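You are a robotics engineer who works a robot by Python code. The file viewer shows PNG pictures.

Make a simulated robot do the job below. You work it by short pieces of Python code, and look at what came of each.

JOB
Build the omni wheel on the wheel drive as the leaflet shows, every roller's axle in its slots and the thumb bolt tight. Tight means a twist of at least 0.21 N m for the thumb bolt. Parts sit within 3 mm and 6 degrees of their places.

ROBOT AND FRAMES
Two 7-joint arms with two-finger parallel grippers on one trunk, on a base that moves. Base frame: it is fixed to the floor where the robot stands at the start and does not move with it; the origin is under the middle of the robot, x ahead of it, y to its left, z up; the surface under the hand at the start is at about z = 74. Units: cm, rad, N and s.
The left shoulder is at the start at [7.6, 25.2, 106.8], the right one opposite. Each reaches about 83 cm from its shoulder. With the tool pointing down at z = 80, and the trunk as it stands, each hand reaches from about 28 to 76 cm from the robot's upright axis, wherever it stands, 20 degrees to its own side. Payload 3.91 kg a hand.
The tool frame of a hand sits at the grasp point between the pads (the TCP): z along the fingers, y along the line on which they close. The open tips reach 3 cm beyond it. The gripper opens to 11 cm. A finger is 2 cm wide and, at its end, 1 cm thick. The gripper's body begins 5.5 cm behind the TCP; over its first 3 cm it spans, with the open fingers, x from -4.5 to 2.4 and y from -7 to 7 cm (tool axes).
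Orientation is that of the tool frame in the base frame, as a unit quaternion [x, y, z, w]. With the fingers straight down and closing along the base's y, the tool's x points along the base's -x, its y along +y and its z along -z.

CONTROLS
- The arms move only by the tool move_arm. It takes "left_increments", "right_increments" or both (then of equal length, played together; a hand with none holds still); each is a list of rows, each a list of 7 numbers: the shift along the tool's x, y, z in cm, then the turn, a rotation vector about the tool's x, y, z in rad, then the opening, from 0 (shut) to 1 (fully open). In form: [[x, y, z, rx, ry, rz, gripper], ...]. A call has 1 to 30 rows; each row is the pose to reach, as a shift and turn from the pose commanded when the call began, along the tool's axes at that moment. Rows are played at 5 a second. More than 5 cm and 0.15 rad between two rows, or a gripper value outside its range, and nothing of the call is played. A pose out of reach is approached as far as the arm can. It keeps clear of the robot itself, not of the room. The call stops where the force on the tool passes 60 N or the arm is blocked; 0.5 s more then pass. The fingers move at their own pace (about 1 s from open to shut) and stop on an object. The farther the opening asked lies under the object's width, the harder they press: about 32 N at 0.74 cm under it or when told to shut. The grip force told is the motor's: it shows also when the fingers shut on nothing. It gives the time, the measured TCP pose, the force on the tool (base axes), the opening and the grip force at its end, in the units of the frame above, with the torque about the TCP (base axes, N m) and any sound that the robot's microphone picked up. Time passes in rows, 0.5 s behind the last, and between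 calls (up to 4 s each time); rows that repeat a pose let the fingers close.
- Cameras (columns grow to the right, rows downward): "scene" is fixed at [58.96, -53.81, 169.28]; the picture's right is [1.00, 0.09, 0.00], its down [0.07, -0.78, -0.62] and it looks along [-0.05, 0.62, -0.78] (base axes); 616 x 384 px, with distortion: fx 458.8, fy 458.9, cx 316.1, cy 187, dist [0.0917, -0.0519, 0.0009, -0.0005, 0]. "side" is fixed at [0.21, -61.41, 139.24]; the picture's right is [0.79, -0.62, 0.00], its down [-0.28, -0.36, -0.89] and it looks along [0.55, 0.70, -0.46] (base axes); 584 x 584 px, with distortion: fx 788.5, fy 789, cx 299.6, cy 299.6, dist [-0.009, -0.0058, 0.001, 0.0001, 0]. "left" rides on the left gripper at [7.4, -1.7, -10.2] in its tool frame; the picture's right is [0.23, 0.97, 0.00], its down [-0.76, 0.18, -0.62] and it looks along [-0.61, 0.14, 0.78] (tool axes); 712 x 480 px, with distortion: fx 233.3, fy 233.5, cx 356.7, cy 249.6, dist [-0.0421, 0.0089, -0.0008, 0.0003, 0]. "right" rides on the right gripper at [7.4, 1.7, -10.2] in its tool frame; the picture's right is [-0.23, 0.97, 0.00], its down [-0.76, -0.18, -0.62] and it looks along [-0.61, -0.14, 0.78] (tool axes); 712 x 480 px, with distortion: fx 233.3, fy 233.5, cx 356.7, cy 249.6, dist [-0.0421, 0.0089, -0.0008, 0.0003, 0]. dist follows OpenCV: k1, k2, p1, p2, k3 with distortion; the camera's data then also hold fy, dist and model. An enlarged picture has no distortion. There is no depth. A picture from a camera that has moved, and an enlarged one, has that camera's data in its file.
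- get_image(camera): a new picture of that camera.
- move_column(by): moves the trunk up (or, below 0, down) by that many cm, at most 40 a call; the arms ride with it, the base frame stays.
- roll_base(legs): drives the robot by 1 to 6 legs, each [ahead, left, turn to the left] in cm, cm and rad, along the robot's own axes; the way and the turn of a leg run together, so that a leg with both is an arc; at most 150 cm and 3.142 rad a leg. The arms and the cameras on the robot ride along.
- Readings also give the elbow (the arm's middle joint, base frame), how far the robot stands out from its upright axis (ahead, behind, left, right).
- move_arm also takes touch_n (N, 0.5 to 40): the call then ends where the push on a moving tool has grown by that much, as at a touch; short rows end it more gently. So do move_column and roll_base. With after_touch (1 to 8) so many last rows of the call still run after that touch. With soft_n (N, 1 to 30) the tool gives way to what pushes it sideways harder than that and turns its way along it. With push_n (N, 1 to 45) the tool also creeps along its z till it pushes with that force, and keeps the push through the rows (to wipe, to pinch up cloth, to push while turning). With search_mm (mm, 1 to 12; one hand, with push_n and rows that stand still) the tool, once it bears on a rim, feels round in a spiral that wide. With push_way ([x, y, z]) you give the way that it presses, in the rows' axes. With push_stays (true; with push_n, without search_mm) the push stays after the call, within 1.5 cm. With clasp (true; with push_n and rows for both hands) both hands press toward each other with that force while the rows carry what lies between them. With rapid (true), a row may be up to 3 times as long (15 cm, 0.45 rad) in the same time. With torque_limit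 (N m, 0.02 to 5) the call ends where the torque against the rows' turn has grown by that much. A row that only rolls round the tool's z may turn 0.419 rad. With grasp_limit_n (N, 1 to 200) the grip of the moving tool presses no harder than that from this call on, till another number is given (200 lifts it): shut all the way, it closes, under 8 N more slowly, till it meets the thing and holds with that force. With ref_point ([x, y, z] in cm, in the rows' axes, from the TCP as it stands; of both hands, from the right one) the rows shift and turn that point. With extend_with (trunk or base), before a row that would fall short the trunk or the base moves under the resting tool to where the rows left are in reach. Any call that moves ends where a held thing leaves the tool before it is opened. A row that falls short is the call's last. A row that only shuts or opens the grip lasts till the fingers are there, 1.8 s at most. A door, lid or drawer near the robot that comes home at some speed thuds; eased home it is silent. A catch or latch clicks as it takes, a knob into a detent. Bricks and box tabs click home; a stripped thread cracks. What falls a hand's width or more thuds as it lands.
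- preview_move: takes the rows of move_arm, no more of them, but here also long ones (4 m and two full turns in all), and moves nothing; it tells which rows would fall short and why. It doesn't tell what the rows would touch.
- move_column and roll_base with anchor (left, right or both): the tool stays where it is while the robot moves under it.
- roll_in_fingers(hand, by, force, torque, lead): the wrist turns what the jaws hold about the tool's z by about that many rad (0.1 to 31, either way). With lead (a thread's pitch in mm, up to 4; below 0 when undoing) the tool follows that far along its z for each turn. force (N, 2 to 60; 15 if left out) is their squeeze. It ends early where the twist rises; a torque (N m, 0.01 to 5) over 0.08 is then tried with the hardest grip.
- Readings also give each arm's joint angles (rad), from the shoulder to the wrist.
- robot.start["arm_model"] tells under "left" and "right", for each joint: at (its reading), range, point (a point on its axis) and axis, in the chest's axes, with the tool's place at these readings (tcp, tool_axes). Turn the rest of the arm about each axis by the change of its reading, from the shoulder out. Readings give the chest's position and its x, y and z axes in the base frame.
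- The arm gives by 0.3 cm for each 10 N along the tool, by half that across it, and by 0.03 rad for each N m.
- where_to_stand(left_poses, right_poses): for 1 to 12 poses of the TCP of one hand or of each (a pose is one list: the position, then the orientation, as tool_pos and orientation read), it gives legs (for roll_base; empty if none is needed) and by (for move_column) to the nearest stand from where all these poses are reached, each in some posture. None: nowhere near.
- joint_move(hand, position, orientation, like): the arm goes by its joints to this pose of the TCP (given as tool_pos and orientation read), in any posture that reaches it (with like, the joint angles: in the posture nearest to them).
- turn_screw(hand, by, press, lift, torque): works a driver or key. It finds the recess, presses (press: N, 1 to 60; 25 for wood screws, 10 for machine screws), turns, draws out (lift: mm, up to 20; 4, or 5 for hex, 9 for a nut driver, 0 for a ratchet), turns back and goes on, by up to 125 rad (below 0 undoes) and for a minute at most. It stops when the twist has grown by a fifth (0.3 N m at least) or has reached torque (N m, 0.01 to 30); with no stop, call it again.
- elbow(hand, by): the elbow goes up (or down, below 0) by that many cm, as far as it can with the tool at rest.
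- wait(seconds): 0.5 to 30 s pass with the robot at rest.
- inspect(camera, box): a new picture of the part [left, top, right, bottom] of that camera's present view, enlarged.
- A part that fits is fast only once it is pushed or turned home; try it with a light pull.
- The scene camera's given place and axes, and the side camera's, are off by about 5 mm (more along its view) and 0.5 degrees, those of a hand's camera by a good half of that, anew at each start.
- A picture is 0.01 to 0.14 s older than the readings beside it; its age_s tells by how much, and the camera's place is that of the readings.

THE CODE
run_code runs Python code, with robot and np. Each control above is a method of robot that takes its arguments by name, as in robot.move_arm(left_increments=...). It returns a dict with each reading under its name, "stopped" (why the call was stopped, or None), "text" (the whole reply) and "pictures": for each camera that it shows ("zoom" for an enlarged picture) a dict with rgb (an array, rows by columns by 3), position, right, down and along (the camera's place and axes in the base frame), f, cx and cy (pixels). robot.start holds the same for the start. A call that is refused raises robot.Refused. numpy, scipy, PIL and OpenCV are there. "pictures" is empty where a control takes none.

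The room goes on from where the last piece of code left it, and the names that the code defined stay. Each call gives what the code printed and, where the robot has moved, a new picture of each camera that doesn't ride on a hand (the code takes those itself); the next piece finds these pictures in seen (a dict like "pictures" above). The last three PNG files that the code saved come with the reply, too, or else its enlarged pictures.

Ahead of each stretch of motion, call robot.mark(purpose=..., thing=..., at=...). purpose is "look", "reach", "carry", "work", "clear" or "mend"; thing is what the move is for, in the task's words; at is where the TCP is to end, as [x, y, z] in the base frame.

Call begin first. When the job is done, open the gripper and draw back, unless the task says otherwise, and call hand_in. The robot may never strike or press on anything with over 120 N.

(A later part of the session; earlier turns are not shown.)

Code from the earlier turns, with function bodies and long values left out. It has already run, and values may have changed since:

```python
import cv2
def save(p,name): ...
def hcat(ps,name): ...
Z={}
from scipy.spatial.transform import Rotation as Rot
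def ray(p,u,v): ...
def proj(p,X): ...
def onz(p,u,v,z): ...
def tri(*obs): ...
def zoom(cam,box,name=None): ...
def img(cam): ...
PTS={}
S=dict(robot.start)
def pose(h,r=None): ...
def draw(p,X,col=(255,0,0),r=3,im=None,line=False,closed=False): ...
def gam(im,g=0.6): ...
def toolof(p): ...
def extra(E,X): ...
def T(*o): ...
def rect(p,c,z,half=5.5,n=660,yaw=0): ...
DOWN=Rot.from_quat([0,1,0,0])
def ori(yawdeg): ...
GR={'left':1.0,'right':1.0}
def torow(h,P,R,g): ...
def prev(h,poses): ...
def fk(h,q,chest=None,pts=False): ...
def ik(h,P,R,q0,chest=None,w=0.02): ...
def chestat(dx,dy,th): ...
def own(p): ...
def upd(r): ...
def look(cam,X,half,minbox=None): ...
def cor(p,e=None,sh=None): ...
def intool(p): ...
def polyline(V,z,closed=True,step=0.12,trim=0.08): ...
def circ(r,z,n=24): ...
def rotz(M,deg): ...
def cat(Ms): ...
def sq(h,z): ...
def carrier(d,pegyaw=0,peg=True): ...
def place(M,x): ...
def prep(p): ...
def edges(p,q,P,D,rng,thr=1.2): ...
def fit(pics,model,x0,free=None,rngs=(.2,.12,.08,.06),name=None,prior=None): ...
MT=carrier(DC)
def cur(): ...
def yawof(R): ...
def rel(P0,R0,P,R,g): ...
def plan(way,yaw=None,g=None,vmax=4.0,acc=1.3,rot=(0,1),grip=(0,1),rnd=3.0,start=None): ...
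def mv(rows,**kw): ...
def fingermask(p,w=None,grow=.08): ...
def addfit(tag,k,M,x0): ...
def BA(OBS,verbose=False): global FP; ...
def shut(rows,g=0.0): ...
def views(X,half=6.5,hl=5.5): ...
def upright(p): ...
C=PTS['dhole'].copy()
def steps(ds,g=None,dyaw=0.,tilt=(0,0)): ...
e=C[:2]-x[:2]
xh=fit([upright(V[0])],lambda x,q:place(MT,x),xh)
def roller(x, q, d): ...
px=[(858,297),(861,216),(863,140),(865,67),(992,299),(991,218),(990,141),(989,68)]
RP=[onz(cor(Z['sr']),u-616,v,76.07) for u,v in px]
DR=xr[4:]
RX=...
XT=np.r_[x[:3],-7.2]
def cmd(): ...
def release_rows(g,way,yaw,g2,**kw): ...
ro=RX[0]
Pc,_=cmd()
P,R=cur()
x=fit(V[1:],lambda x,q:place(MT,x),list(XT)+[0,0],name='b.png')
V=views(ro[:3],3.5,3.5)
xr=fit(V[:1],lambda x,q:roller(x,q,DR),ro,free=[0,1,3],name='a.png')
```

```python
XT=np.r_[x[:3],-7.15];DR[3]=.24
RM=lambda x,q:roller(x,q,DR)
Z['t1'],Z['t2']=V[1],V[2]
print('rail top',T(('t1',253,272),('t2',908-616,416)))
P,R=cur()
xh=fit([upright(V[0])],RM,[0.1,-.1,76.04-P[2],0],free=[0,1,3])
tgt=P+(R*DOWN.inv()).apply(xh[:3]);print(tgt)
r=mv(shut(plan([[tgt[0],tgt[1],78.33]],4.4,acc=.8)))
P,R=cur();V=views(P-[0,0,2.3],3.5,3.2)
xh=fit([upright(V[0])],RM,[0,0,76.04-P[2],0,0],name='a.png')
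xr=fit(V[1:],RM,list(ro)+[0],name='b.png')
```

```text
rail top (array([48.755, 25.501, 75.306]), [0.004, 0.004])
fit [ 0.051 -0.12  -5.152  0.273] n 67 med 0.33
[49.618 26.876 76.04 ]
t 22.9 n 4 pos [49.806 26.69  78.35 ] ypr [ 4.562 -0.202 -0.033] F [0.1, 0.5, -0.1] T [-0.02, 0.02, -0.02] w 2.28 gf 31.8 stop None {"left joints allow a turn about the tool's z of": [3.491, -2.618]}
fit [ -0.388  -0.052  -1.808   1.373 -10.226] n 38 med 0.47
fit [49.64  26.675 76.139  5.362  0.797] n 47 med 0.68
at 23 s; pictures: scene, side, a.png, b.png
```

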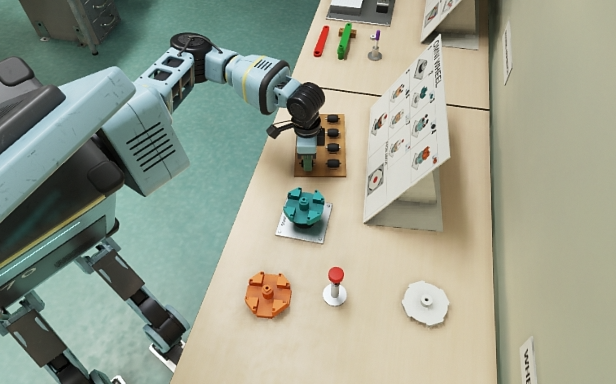

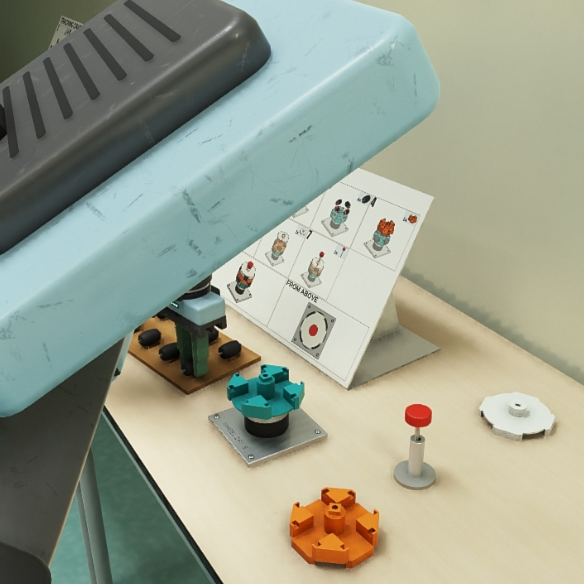

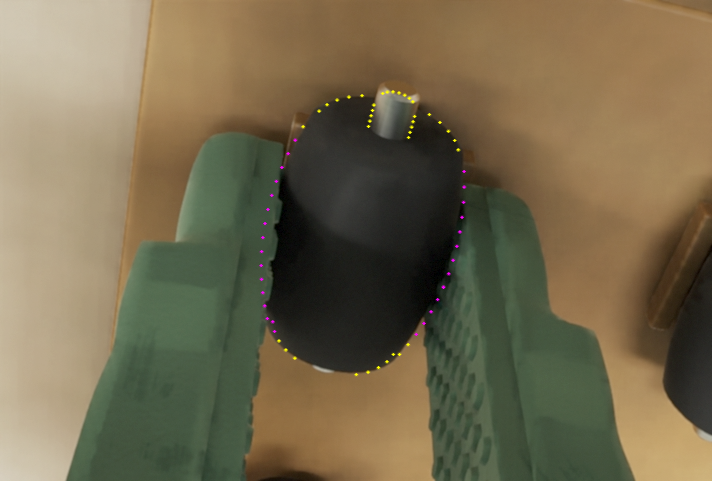

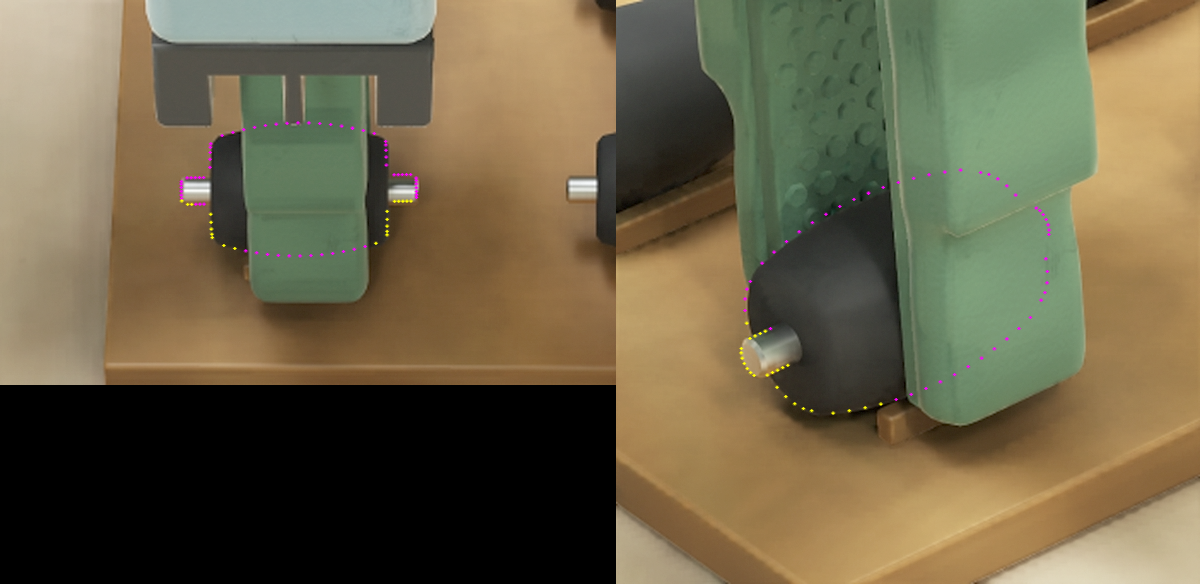

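```python
def fingermask(p,w=None,grow=.03):
    w=S['left_gripper_width'] if w is None else w
    m=np.zeros(p['rgb'].shape[:2],np.uint8)
    if p['cam']=='left': q=cor(intool(p));P,R=np.zeros(3),Rot.identity()
    else: q=cor(p);P,R=cur();grow=.08
    boxes=[]
    for sy in(-1,1):
        boxes+=[((-1-grow,1+grow),(sy*(w/2-grow),sy*(w/2+1.1+grow)),(-.2,2.87+grow)),((-1.05-grow,1.05+grow),(sy*(w/2-grow),sy*(w/2+1.6+grow)),(-5.5,0.1))]
    if p['cam']!='left': boxes+=[((-2.4,2.4),(-5.8,5.8),(-12,-5.5))]
    for bx,by,bz in boxes:
        X=P+R.apply([[x,y,z] for x in bx for y in by for z in bz])
        cv2.fillConvexPoly(m,cv2.convexHull(proj(q,X).astype(np.int32)),1)
    p['mask']=m;return p
def Rz(d): return Rot.from_euler('z',d,degrees=True)
def inhand_roller(V,z,x0=None,name=None):
    x0=[0,0,z,0,0] if x0 is None else x0
    return fit([upright(V[0])],RM,x0,free=[0,1,3],name=name,rngs=(.2,.12,.08,.05))
def softend(way,yaw=None,g=None,tail=(.45,.15),**kw):
    """path whose last half centimetre goes slowly straight down"""
    P,R=cur();end=np.array(way[-1],float)
    rows=plan(list(way[:-1])+[end+[0,0,tail[0]]],yaw,g,start=(P,R),**kw)
    R1=R*Rot.from_rotvec(rows[-1][3:6])
    return rows+[rel(P,R,end+[0,0,t],R1,rows[-1][6]) for t in list(tail[1:])+[0]]
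def slot(XC,ang): return np.array(XC[:3])+Rz(ang).apply([3.99,0,0])
def carry_roller(n,XC,ang,hy,xh,top):
    T0=slot(XC,ang);yaw=hy-xh[3];Pt=T0+[0,0,1.25]-Rz(yaw).apply(xh[:3])
    robot.mark(purpose='carry',thing='roller %d'%n,at=[float(a) for a in Pt-[0,0,1.67]])
    P,R=cur()
    return mv(softend([[P[0],P[1],top-1],[Pt[0],Pt[1],top],Pt],yaw,rot=(.12,.88),vmax=3.2,acc=.9,rnd=3))
def hover_check(XC,M,ang,hy,xh):
    P,R=cur();U=R*DOWN.inv();T0=slot(XC,ang);Xr=P+U.apply(xh[:3])
    V=views(Xr-[0,0,.4],3.8,3.4);W=fingermask(look('left',np.array(XC[:3]),6))
    xh=inhand_roller(V,None,xh)
    for p in(W,V[0]):
        p2=upright(p);q=cor(p2);th=np.linspace(0,6.28,24)
        pts=np.array([[s,(1.26-.275*(s/1.58)**2)*np.cos(t),(1.26-.275*(s/1.58)**2)*np.sin(t)] for s in np.linspace(-1.62,1.62,7) for t in th])+xh[:3]
        p['mask0']=p['mask'].copy();cv2.fillConvexPoly(p['mask'],cv2.convexHull(proj(q,pts).astype(np.int32)),1)
        c=p['rgb'].astype(int);grey=((c.max(2)-c.min(2))<12)&(c.max(2)<100)
        p['mask']|=cv2.dilate(cv2.morphologyEx(grey.astype(np.uint8),cv2.MORPH_OPEN,np.ones((25,25),np.uint8)),np.ones((7,7),np.uint8))
    y0=yawof(R)[0];tl=np.degrees((U.inv()*Rz(y0)).as_rotvec())
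    xc=fit([upright(W),upright(V[0])],lambda x,q:place(M,x),list(U.inv().apply(np.array(XC[:3])-P))+[XC[3]-y0,tl[0],tl[1]],rngs=(.25,.15,.08,.05),prior=np.array([1,1,1,3,.3,.3]),name='a.png')
    sl=place((Rz(ang-XC[3]).apply([[3.99,0,0]]),np.zeros((1,3))),xc)[0][0]
    dh=sl-xh[:3];dh=Rz(-y0).apply(U.apply(dh));dyaw=(xc[3]-xh[3]+45)%90-45
    xw=fit(V[1:],RM,list(Xr)+[y0+xh[3],0],name='b.png',prior=np.array([.3,.3,.2,2,2]))
    df=Rz(-y0).apply(T0-xw[:3])
    print('to go (axial, across, z) hand cam',dh,'dyaw',round(dyaw,2),'| fixed cams',df,'dyaw',round(hy-xw[3],2),'pitch',round(xw[4],2))
    return dh,df,dyaw,y0,xh
V=views(cur()[0]-[0,0,2.3],3.5,3.2)
xh=inhand_roller(V,-2.21)
r=carry_roller(1,XT,XT[3]-90,XT[3],xh,88.3)
if not r['stopped']: dh,df,dyaw,y0,xh=hover_check(XT,MT,XT[3]-90,XT[3],xh)
```

```text
fit [-0.182 -0.012 -2.21  -0.434  0.   ] n 42 med 0.36
t 26.5 n 16 pos [50.274  5.609 84.625] ypr [-6.789  0.071  0.13 ] F [0.1, -0.4, -1.2] T [0.0, -0.01, -0.04] w 2.28 gf 32.6 stop None {"left joints allow a turn about the tool's z of": [4.014, -1.92]}
fit [-0.195 -0.008 -2.21  -0.156  0.   ] n 44 med 0.47
fit [-0.047  4.06  -3.446 -0.644 -0.477 -0.103] n 417 med 0.6
fit [50.09   5.683 82.415 -7.802  1.13 ] n 64 med 0.49
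to go (axial, across, z) hand cam [ 0.102  0.082 -1.203] dyaw -0.49 | fixed cams [ 0.086  0.086 -1.168] dyaw 0.65 pitch 1.13
at 27 s; pictures: scene, side, a.png, b.png
```

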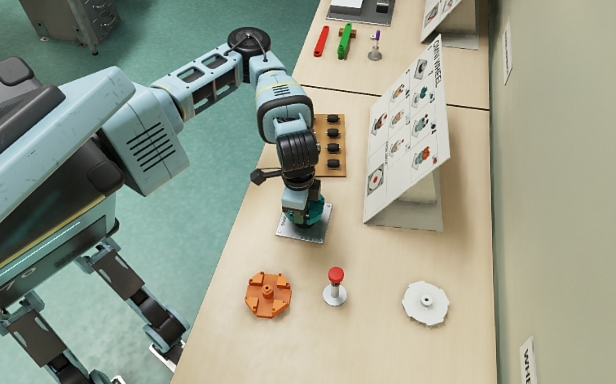

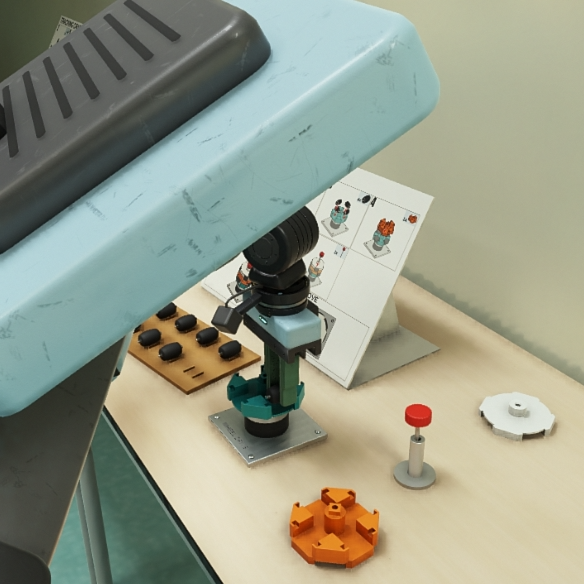

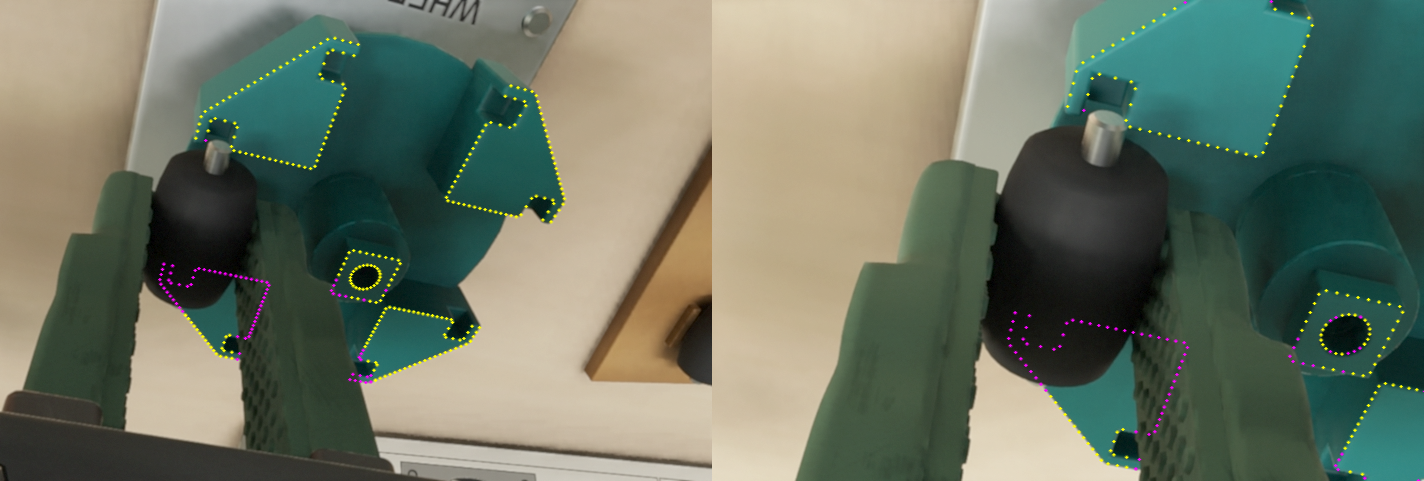

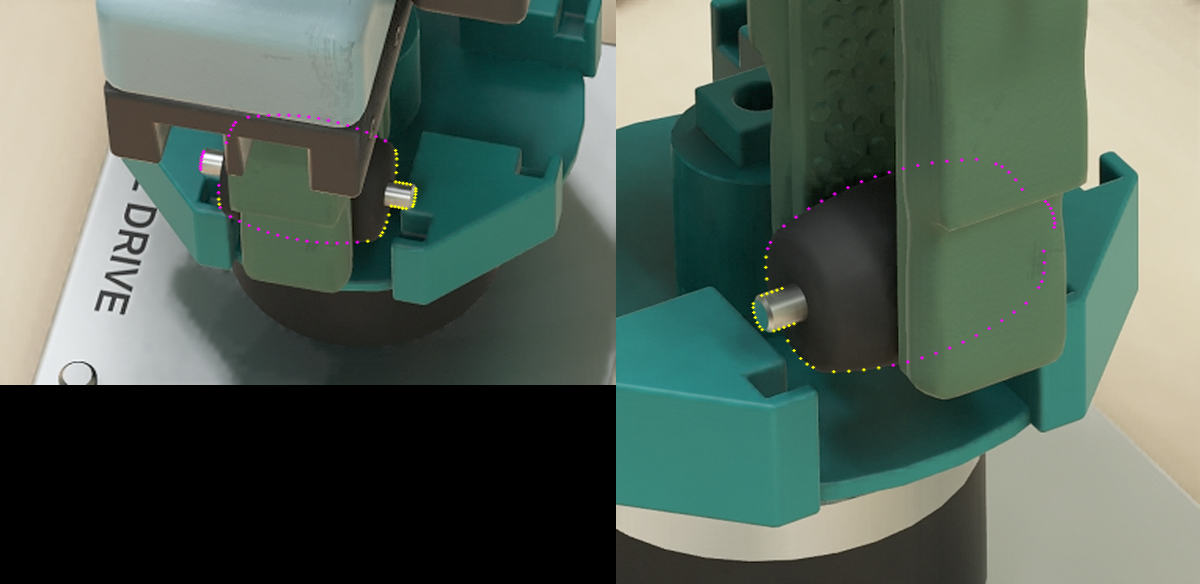

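```python
def lower_roller(d,y0,dyaw=0.,extra=.15):
    e=Rz(y0).apply([d[0],d[1],0]);D=-d[2]+.42+extra
    return mv(steps([[e[0],e[1],-z] for z in np.r_[.1,np.linspace(.35,D,6)]],dyaw=dyaw),touch_n=4)
def seat_check(XC,ang,hy,xh):
    P,R=cur();U=R*DOWN.inv();Xr=P+U.apply(xh[:3]);V=views(Xr,3.8,3.4)
    print('roller minus slot (axial, across, z)',Rz(-hy).apply(Xr-slot(XC,ang)));inhand_roller(V,None,xh)
    hcat([gam(v,.75) for v in V],'a.png')
r=lower_roller((dh+df)/2,y0)
seat_check(XT,XT[3]-90,XT[3],xh)
```

```text
t 28.6 n 7 pos [50.41   5.632 83.38 ] ypr [-6.788  0.089  0.075] F [0.1, -2.0, 2.0] T [-0.07, 0.01, -0.01] w 2.28 gf 31.8 stop stopped in row 7 (left hand): the force on the tool changed by as much as was asked; the commanded pose now lies on the row's line, as far along as the tool got {"left joints allow a turn about the tool's z of": [4.014, -1.92], 'stopped in row 7 (left hand)': "the force on the tool changed by as much as was asked; the commanded pose now lies on the row's line, as far along as the tool got"}
roller minus slot (axial, across, z) [ 0.04  -0.104 -0.077]
fit [-0.089 -0.034 -2.21  -0.518  0.   ] n 42 med 1.02
at 29 s; pictures: scene, side, a.png
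```

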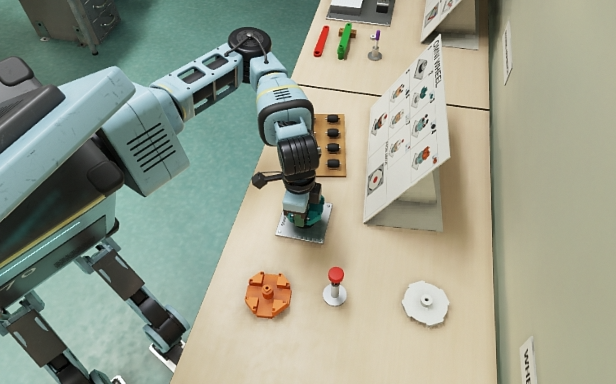

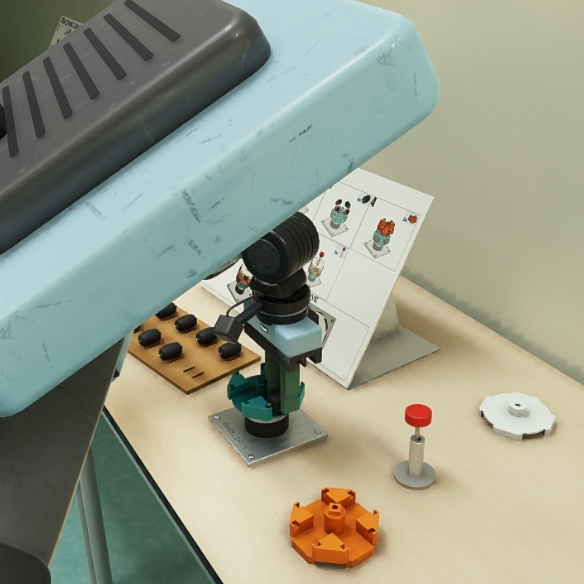

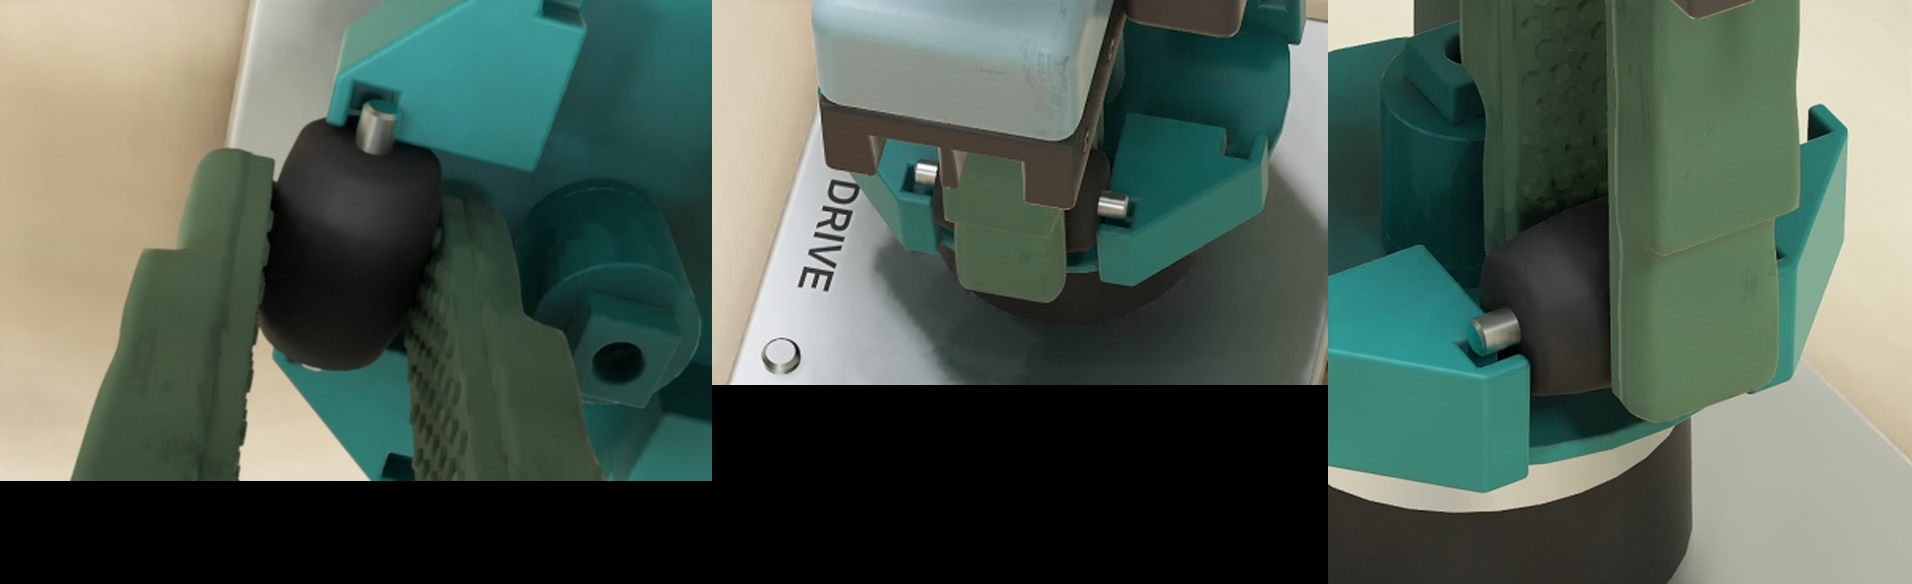

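```python
P,R=cur();Xr=P+(R*DOWN.inv()).apply(xh[:3]);V=views(Xr,3.8,3.4)
x5=fit([upright(V[0])],RM,xh,free=[0,1,3,4],name='c.png')
Vw=views(XT[:3]);x=fit(Vw[1:],lambda x,q:place(MT,x),list(XT)+[0,0])
out=hover_check(XT,MT,XT[3]-90,XT[3],x5)
e1=Xr+Rz(XT[3]).apply([-1.9,0,0.2]);e2=Xr+Rz(XT[3]).apply([1.9,0,0])
hcat([gam(look('left',e1,1.2)),gam(look('side',e1,1.6)),gam(look('scene',e2,1.6))],'c.png')
```

```text
fit [-0.137 -0.013 -2.21   0.557 -3.872] n 44 med 0.78
fit [50.66   9.59  81.329 -6.641  3.603 -0.958] n 295 med 0.44
fit [-0.144 -0.008 -2.21   0.607 -3.872] n 43 med 0.77
fit [-0.202  3.877 -2.137  0.063  3.516 -0.401] n 391 med 0.47
fit [50.248  5.557 81.307 -8.349  6.611] n 58 med 0.88
to go (axial, across, z) hand cam [-0.053 -0.097 -0.172] dyaw -0.54 | fixed cams [-0.086  0.193 -0.06 ] dyaw 1.2 pitch 6.61
at 29 s; pictures: a.png, b.png, c.png
```

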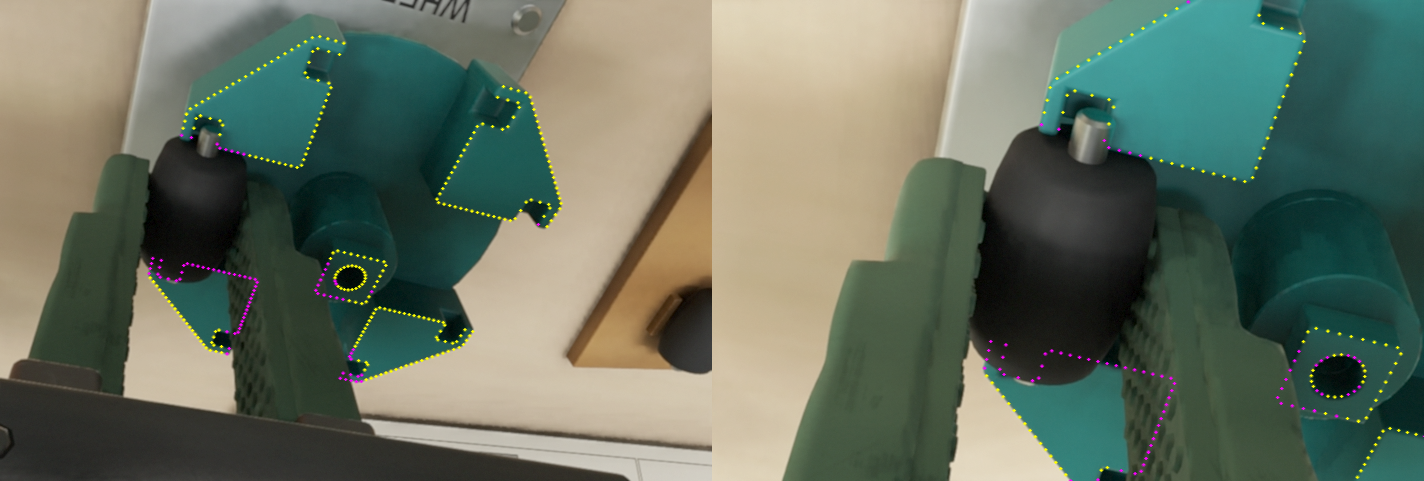

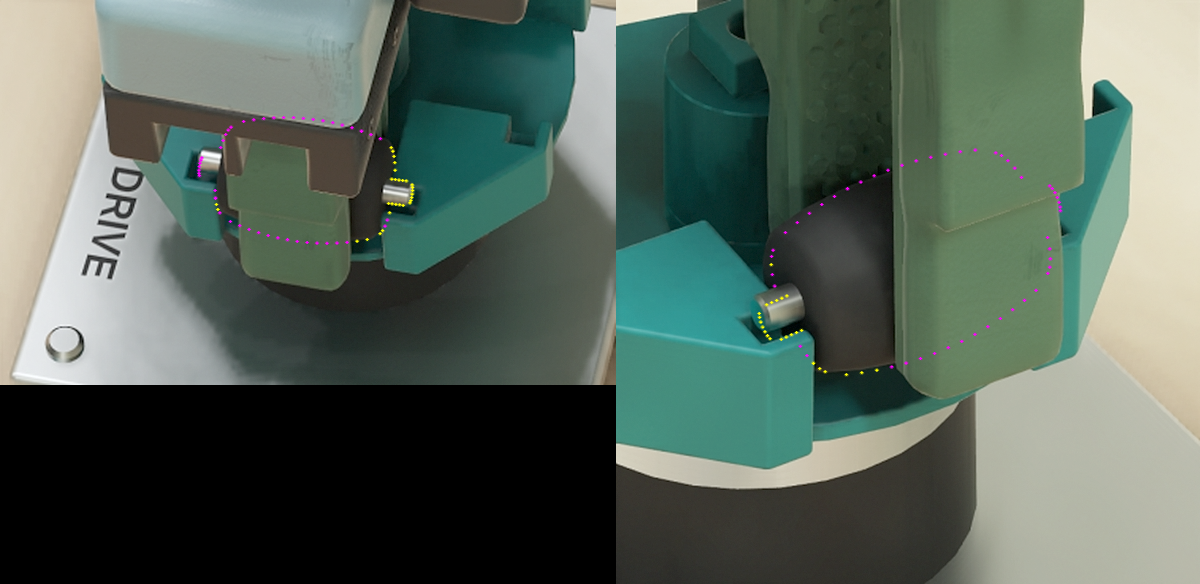

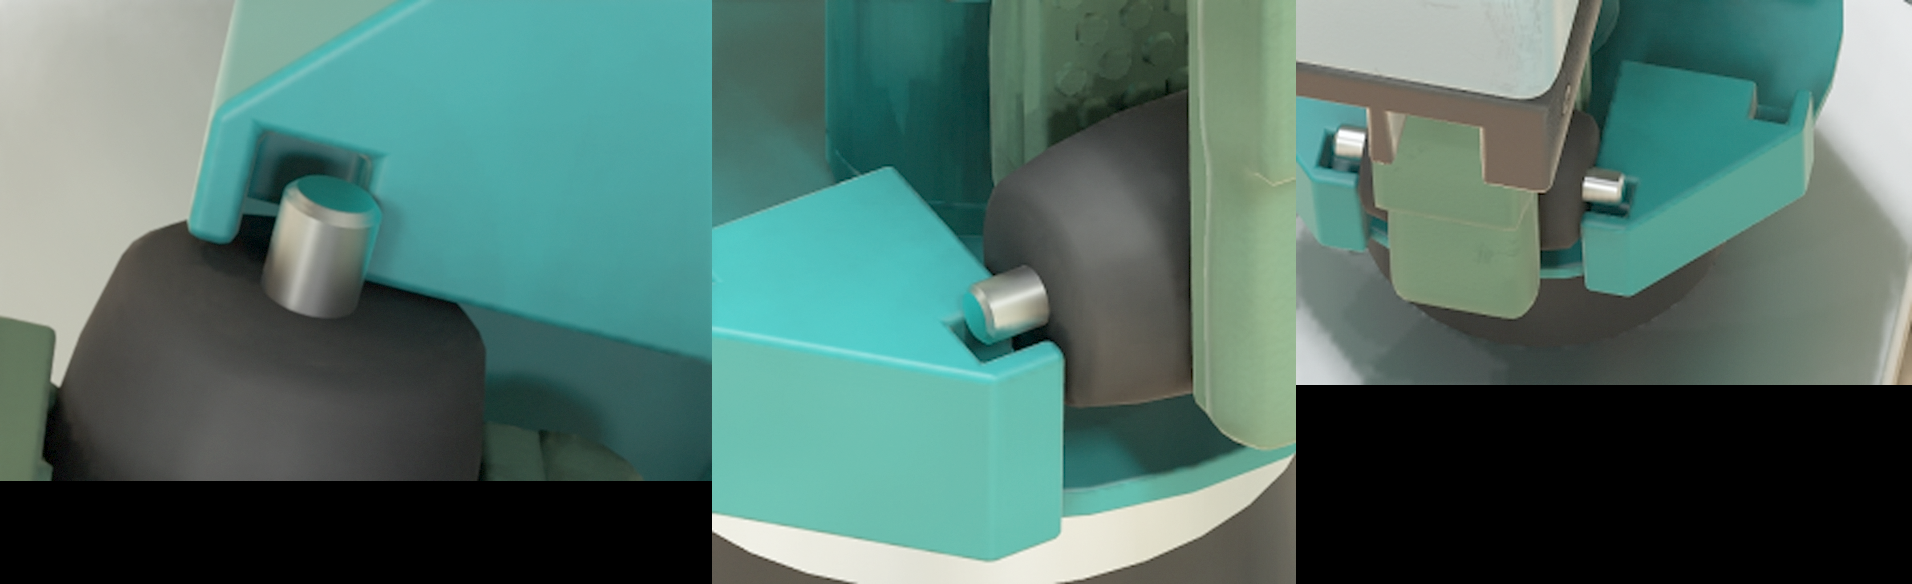

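```python
e=Rz(XT[3]).apply([0,-.04,0])
r=mv(steps([list(e)+[.27]]))
P,R=cur();Vw=views(XT[:3]);x=fit(Vw[1:],lambda x,q:place(MT,x),list(XT)+[0,0])
x=fit(Vw[:1],lambda x,q:place(MT,x),x)
V=views(slot(XT,XT[3]-90),3.8,3.4);hcat([gam(v,.75) for v in V],'a.png')
```

```text
t 29.1 n 1 pos [50.408  5.763 83.39 ] ypr [-6.79   0.118  0.054] F [0.1, 0.4, -0.7] T [0.0, -0.01, -0.01] w 2.95 gf 0.1 stop None {"left joints allow a turn about the tool's z of": [4.014, -1.92]}
fit [50.689  9.722 81.241 -7.242 -0.314 -0.227] n 277 med 0.44
fit [50.761  9.598 81.291 -7.252 -0.221  0.096] n 280 med 0.54
at 29 s; pictures: scene, side, a.png
```

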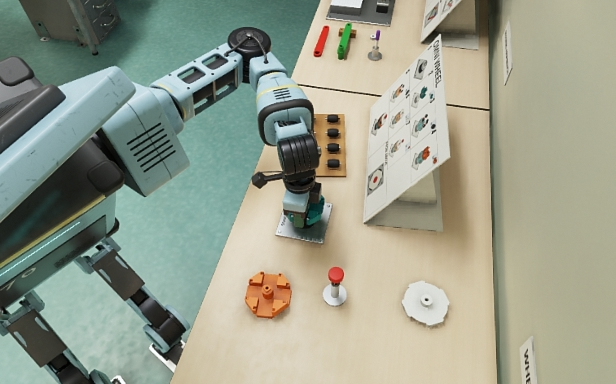

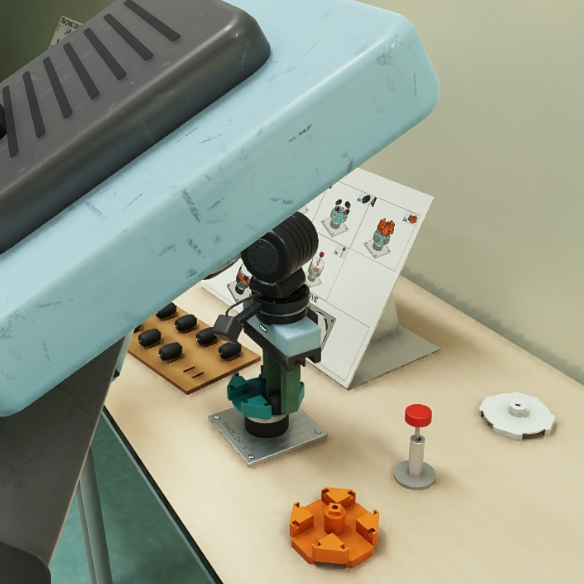

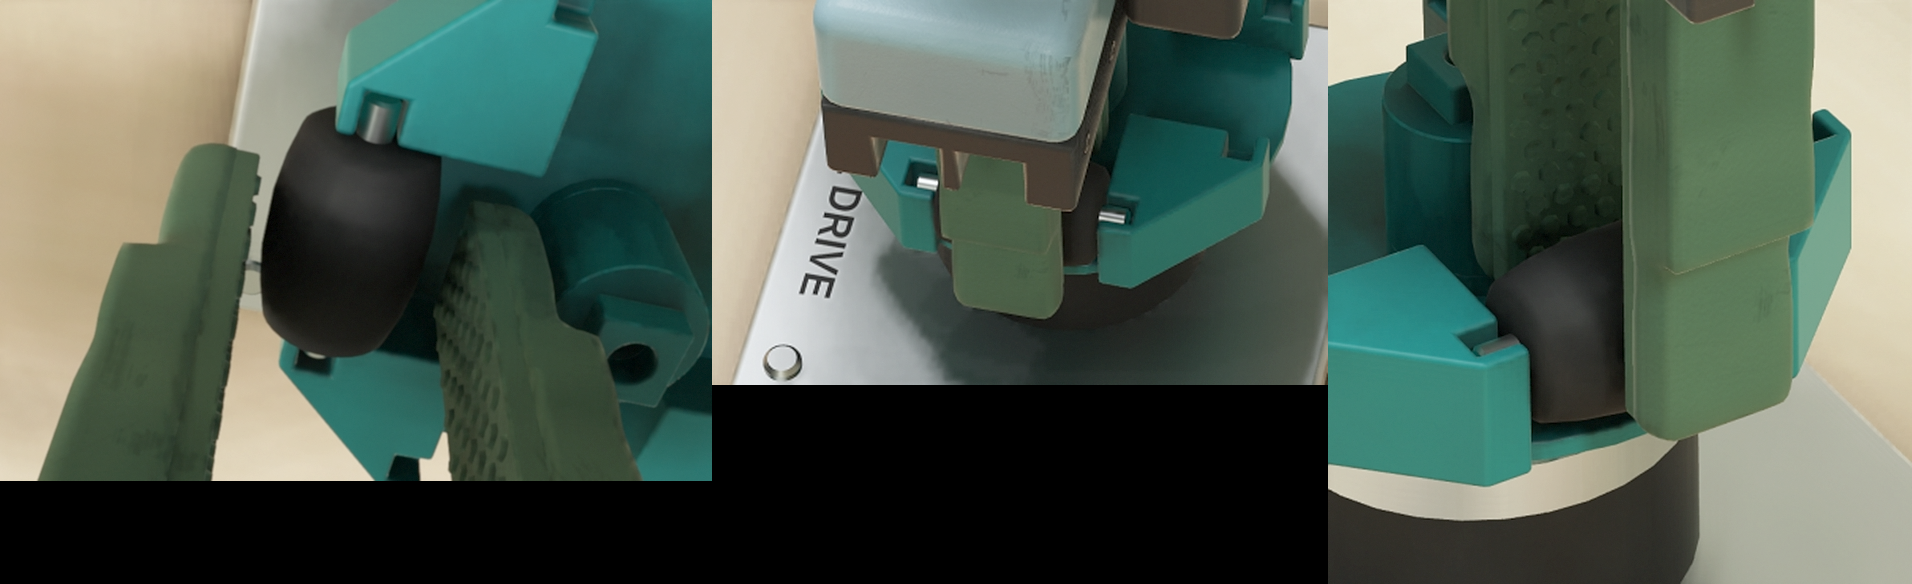

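```python
BEL=list(cur())
def mv(rows,**kw):
    r=upd(robot.move_arm(left_increments=[[float(a) for a in row] for row in rows],**kw));GR['left']=rows[-1][6]
    P,R=cur();Pc,_=cmd();Pb=BEL[0]+BEL[1].apply(rows[-1][:3]);Rb=BEL[1]*Rot.from_rotvec(rows[-1][3:6]);dev=Pc-Pb
    if r['stopped'] and "row's line" in r['stopped']: Pb[2]=Pc[2]
    elif r['stopped'] or 'push_n' in kw or np.linalg.norm(dev)>.5: Pb,Rb=Pc,R
    BEL[0]=Pb+.35*(Pc-Pb);BEL[1]=Rb*Rot.from_rotvec(.3*(Rb.inv()*R).as_rotvec())
    print('t',r['time_s'],'n',len(rows),'pos',P,'dev',dev,'ypr',yawof(R),'F',r['left_contact_force'],'T',r['left_torque'],'w',r['left_gripper_width'],'gf',r['left_grasp_force'],{k:v for k,v in r.items() if k not in robot.start and 'allow' not in k})
    return r
def go(way,yaw=None,g=None,**kw): return plan(way,yaw,g,start=tuple(BEL),**kw)
def softend(way,yaw=None,g=None,tail=(.45,.15),**kw):
    P,R=BEL;end=np.array(way[-1],float)
    rows=go(list(way[:-1])+[end+[0,0,tail[0]]],yaw,g,**kw)
    R1=R*Rot.from_rotvec(rows[-1][3:6])
    return rows+[rel(P,R,end+[0,0,t],R1,rows[-1][6]) for t in list(tail[1:])+[0]]
def fetch_roller(n,ro,top):
    robot.mark(purpose='reach',thing='roller %d'%n,at=[float(ro[0]),float(ro[1]),78.4])
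    P,R=BEL
    rows=softend([[P[0],P[1],top],[ro[0],ro[1],top-2],[ro[0],ro[1],78.42]],4.35,.34,tail=(.8,.25),rot=(.2,.85),grip=(.3,.5),rnd=2.5,acc=1.1)
    r=mv(shut(rows))
    P,R=cur();V=views(P-[0,0,2.3],3.5,3.2)
    xr=fit(V[1:],RM,list(ro)+[0],prior=np.array([.3,.3,.1,2,1.5]))
    xh=inhand_roller(V,min(xr[2],76.12)-(P[2]+BEL[0][2])/2,name='a.png')
    return xh
xh=fetch_roller(2,RX[4],88.5)
```

```text
t 32.7 n 15 pos [56.456 27.419 78.504] dev [-0.149  0.038  0.084] ypr [ 4.403 -0.287  0.235] F [0.3, 0.2, 0.5] T [-0.02, 0.02, -0.02] w 2.23 gf 32.0 {}
fit [56.621 27.442 76.029  5.073  0.167] n 79 med 0.94
fit [ 0.125 -0.001 -2.448 -0.246  0.   ] n 40 med 0.4
at 33 s; pictures: scene, side, a.png
```

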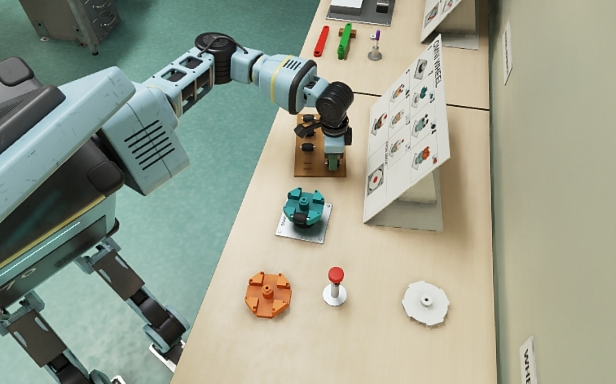

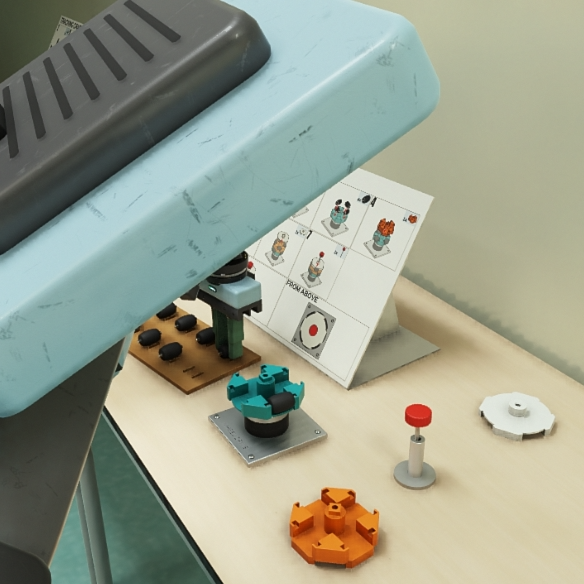

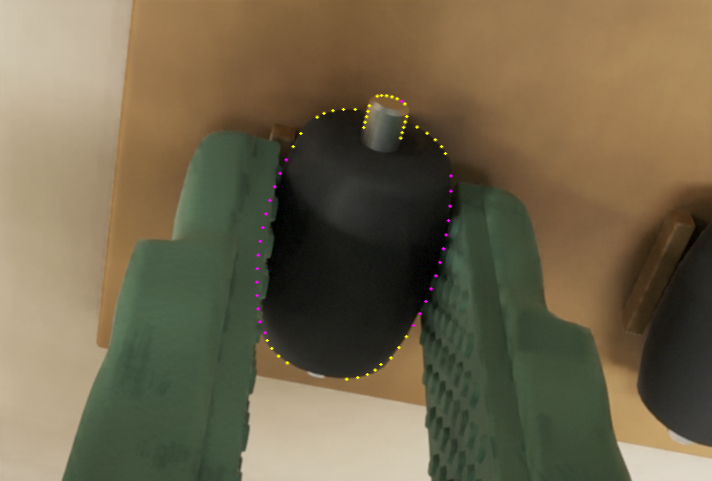

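```python
print(cur()[0])
def refit(XC,M,name=None):
    Vw=[fingermask(look(c,XC[:3],6.5)) for c in('scene','side')]
    for p in Vw:
        c=p['rgb'].astype(int);grey=((c.max(2)-c.min(2))<14)&(c.max(2)<100)
        p['mask']|=cv2.dilate(cv2.morphologyEx(grey.astype(np.uint8),cv2.MORPH_OPEN,np.ones((21,21),np.uint8)),np.ones((7,7),np.uint8))
    return fit(Vw,lambda x,q:place(M,x),list(XC[:4])+[0,0],name=name)
x=refit(XT,MT)
def carry_roller(n,XC,ang,hy,xh,top):
    T0=slot(XC,ang)+Rz(ang).apply([.03,0,0]);yaw=hy+.2;Pt=T0+[0,0,1.3]-Rz(yaw).apply(xh[:3])
    robot.mark(purpose='carry',thing='roller %d'%n,at=[float(a) for a in Pt-[0,0,1.67]])
    P,R=BEL
    return mv(softend([[P[0],P[1],top-1],[Pt[0],Pt[1],top],Pt],yaw,rot=(.12,.88),vmax=3.0,acc=.7,rnd=3))
r=carry_roller(2,XT,XT[3]+90,XT[3],xh,87.5)
if not r['stopped']: dh,df,dyaw,y0,xh=hover_check(XT,MT,XT[3]+90,XT[3],xh)
```

```text
[56.456 27.419 78.504]
fit [50.679  9.717 81.247 -7.145 -0.128 -0.054] n 675 med 0.47
t 36.0 n 15 pos [51.032 13.758 84.93 ] dev [-0.027  0.035 -0.064] ypr [-6.831  0.122  0.077] F [-0.4, 0.5, -0.4] T [0.01, 0.03, 0.0] w 2.23 gf 31.6 {}
fit [ 0.118 -0.006 -2.448 -0.341  0.   ] n 41 med 0.38
fit [ 0.083 -4.073 -3.686 -0.279 -0.01  -0.047] n 367 med 0.4
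fit [51.186 13.766 82.539 -7.335  0.41 ] n 71 med 0.41
to go (axial, across, z) hand cam [-0.018 -0.075 -1.239] dyaw 0.06 | fixed cams [ 0.004 -0.09  -1.292] dyaw 0.18 pitch 0.41
at 36 s; pictures: scene, side, a.png, b.png
```

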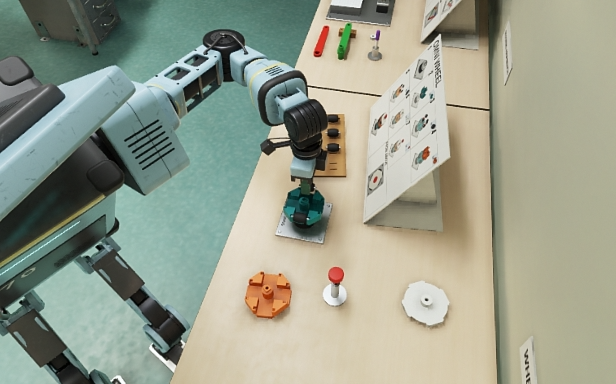

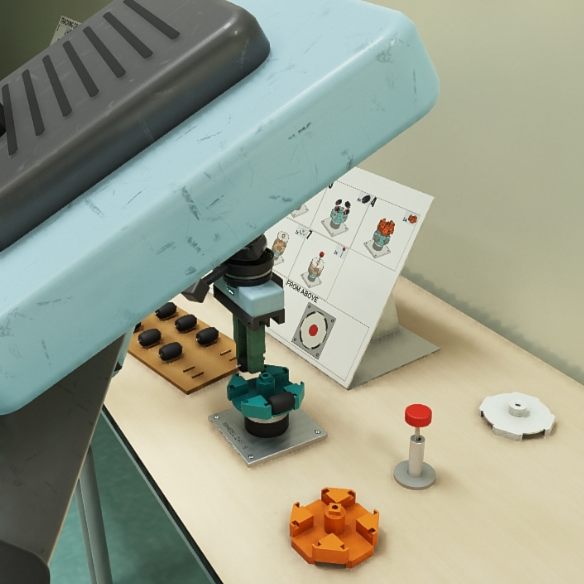

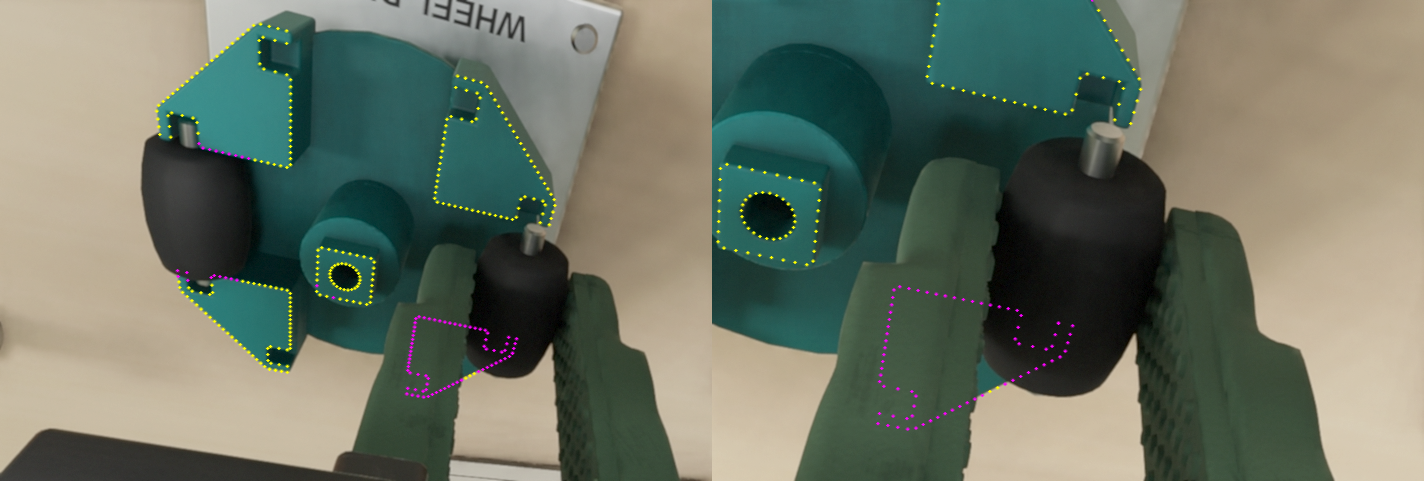

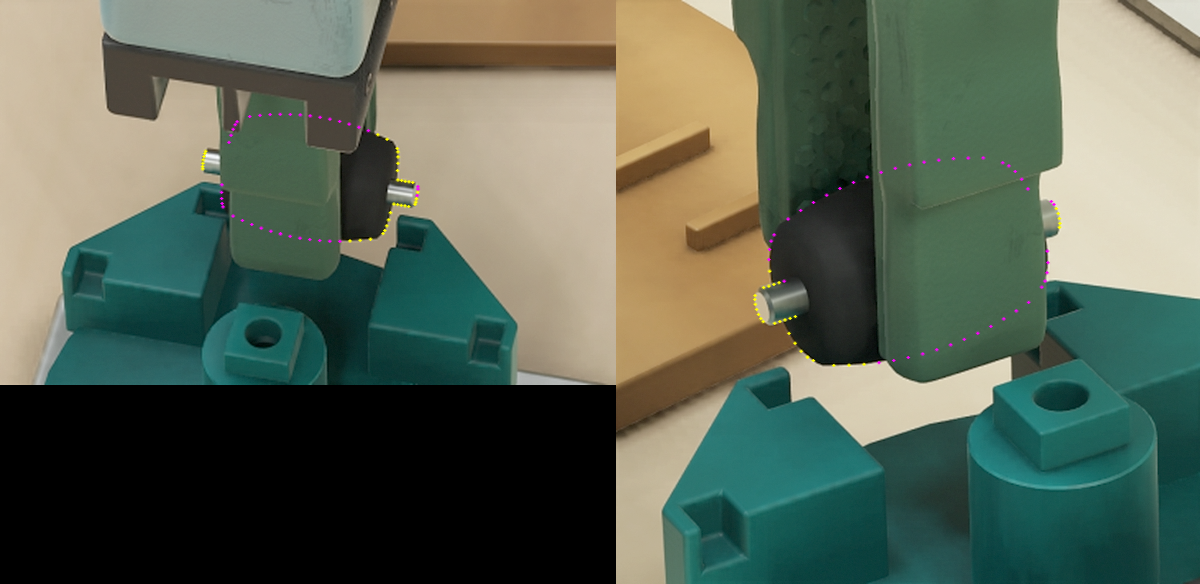

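```python
def lower_roller(d,y0,ang,k=.75):
    e=k*(Rz(y0).apply([d[0],d[1],0])+Rz(ang).apply([.025,0,0]));D=-d[2]+.36
    return mv(steps([[e[0],e[1],-z] for z in np.r_[.12,np.linspace(.4,D-.12,5),D]]),touch_n=3)
def seat_check(XC,M,ang,hy,xh):
    x=refit(XC,M)
    P,R=cur();U=R*DOWN.inv();Xr=P+U.apply(xh[:3]);V=views(Xr,3.8,3.4)
    d=Rz(-hy).apply(Xr-slot(XC,ang));print('roller minus slot (axial, across, z)',d);inhand_roller(V,None,xh)
    hcat([gam(v,.75) for v in V],'a.png');return d,x
r=lower_roller((dh+df)/2,y0,XT[3]+90)
d,x=seat_check(XT,MT,XT[3]+90,XT[3],xh)
```

```text
t 37.8 n 7 pos [50.976 13.704 83.392] dev [-0.066  0.013  0.045] ypr [-6.766  0.116  0.112] F [-0.9, 0.6, -0.2] T [0.01, -0.01, 0.01] w 2.23 gf 32.1 {}
fit [50.679  9.709 81.251 -7.193 -0.217 -0.097] n 551 med 0.43
roller minus slot (axial, across, z) [-0.092  0.002 -0.303]
fit [ 0.153  0.018 -2.448 -3.119  0.   ] n 41 med 0.69
at 38 s; pictures: scene, side, a.png
```

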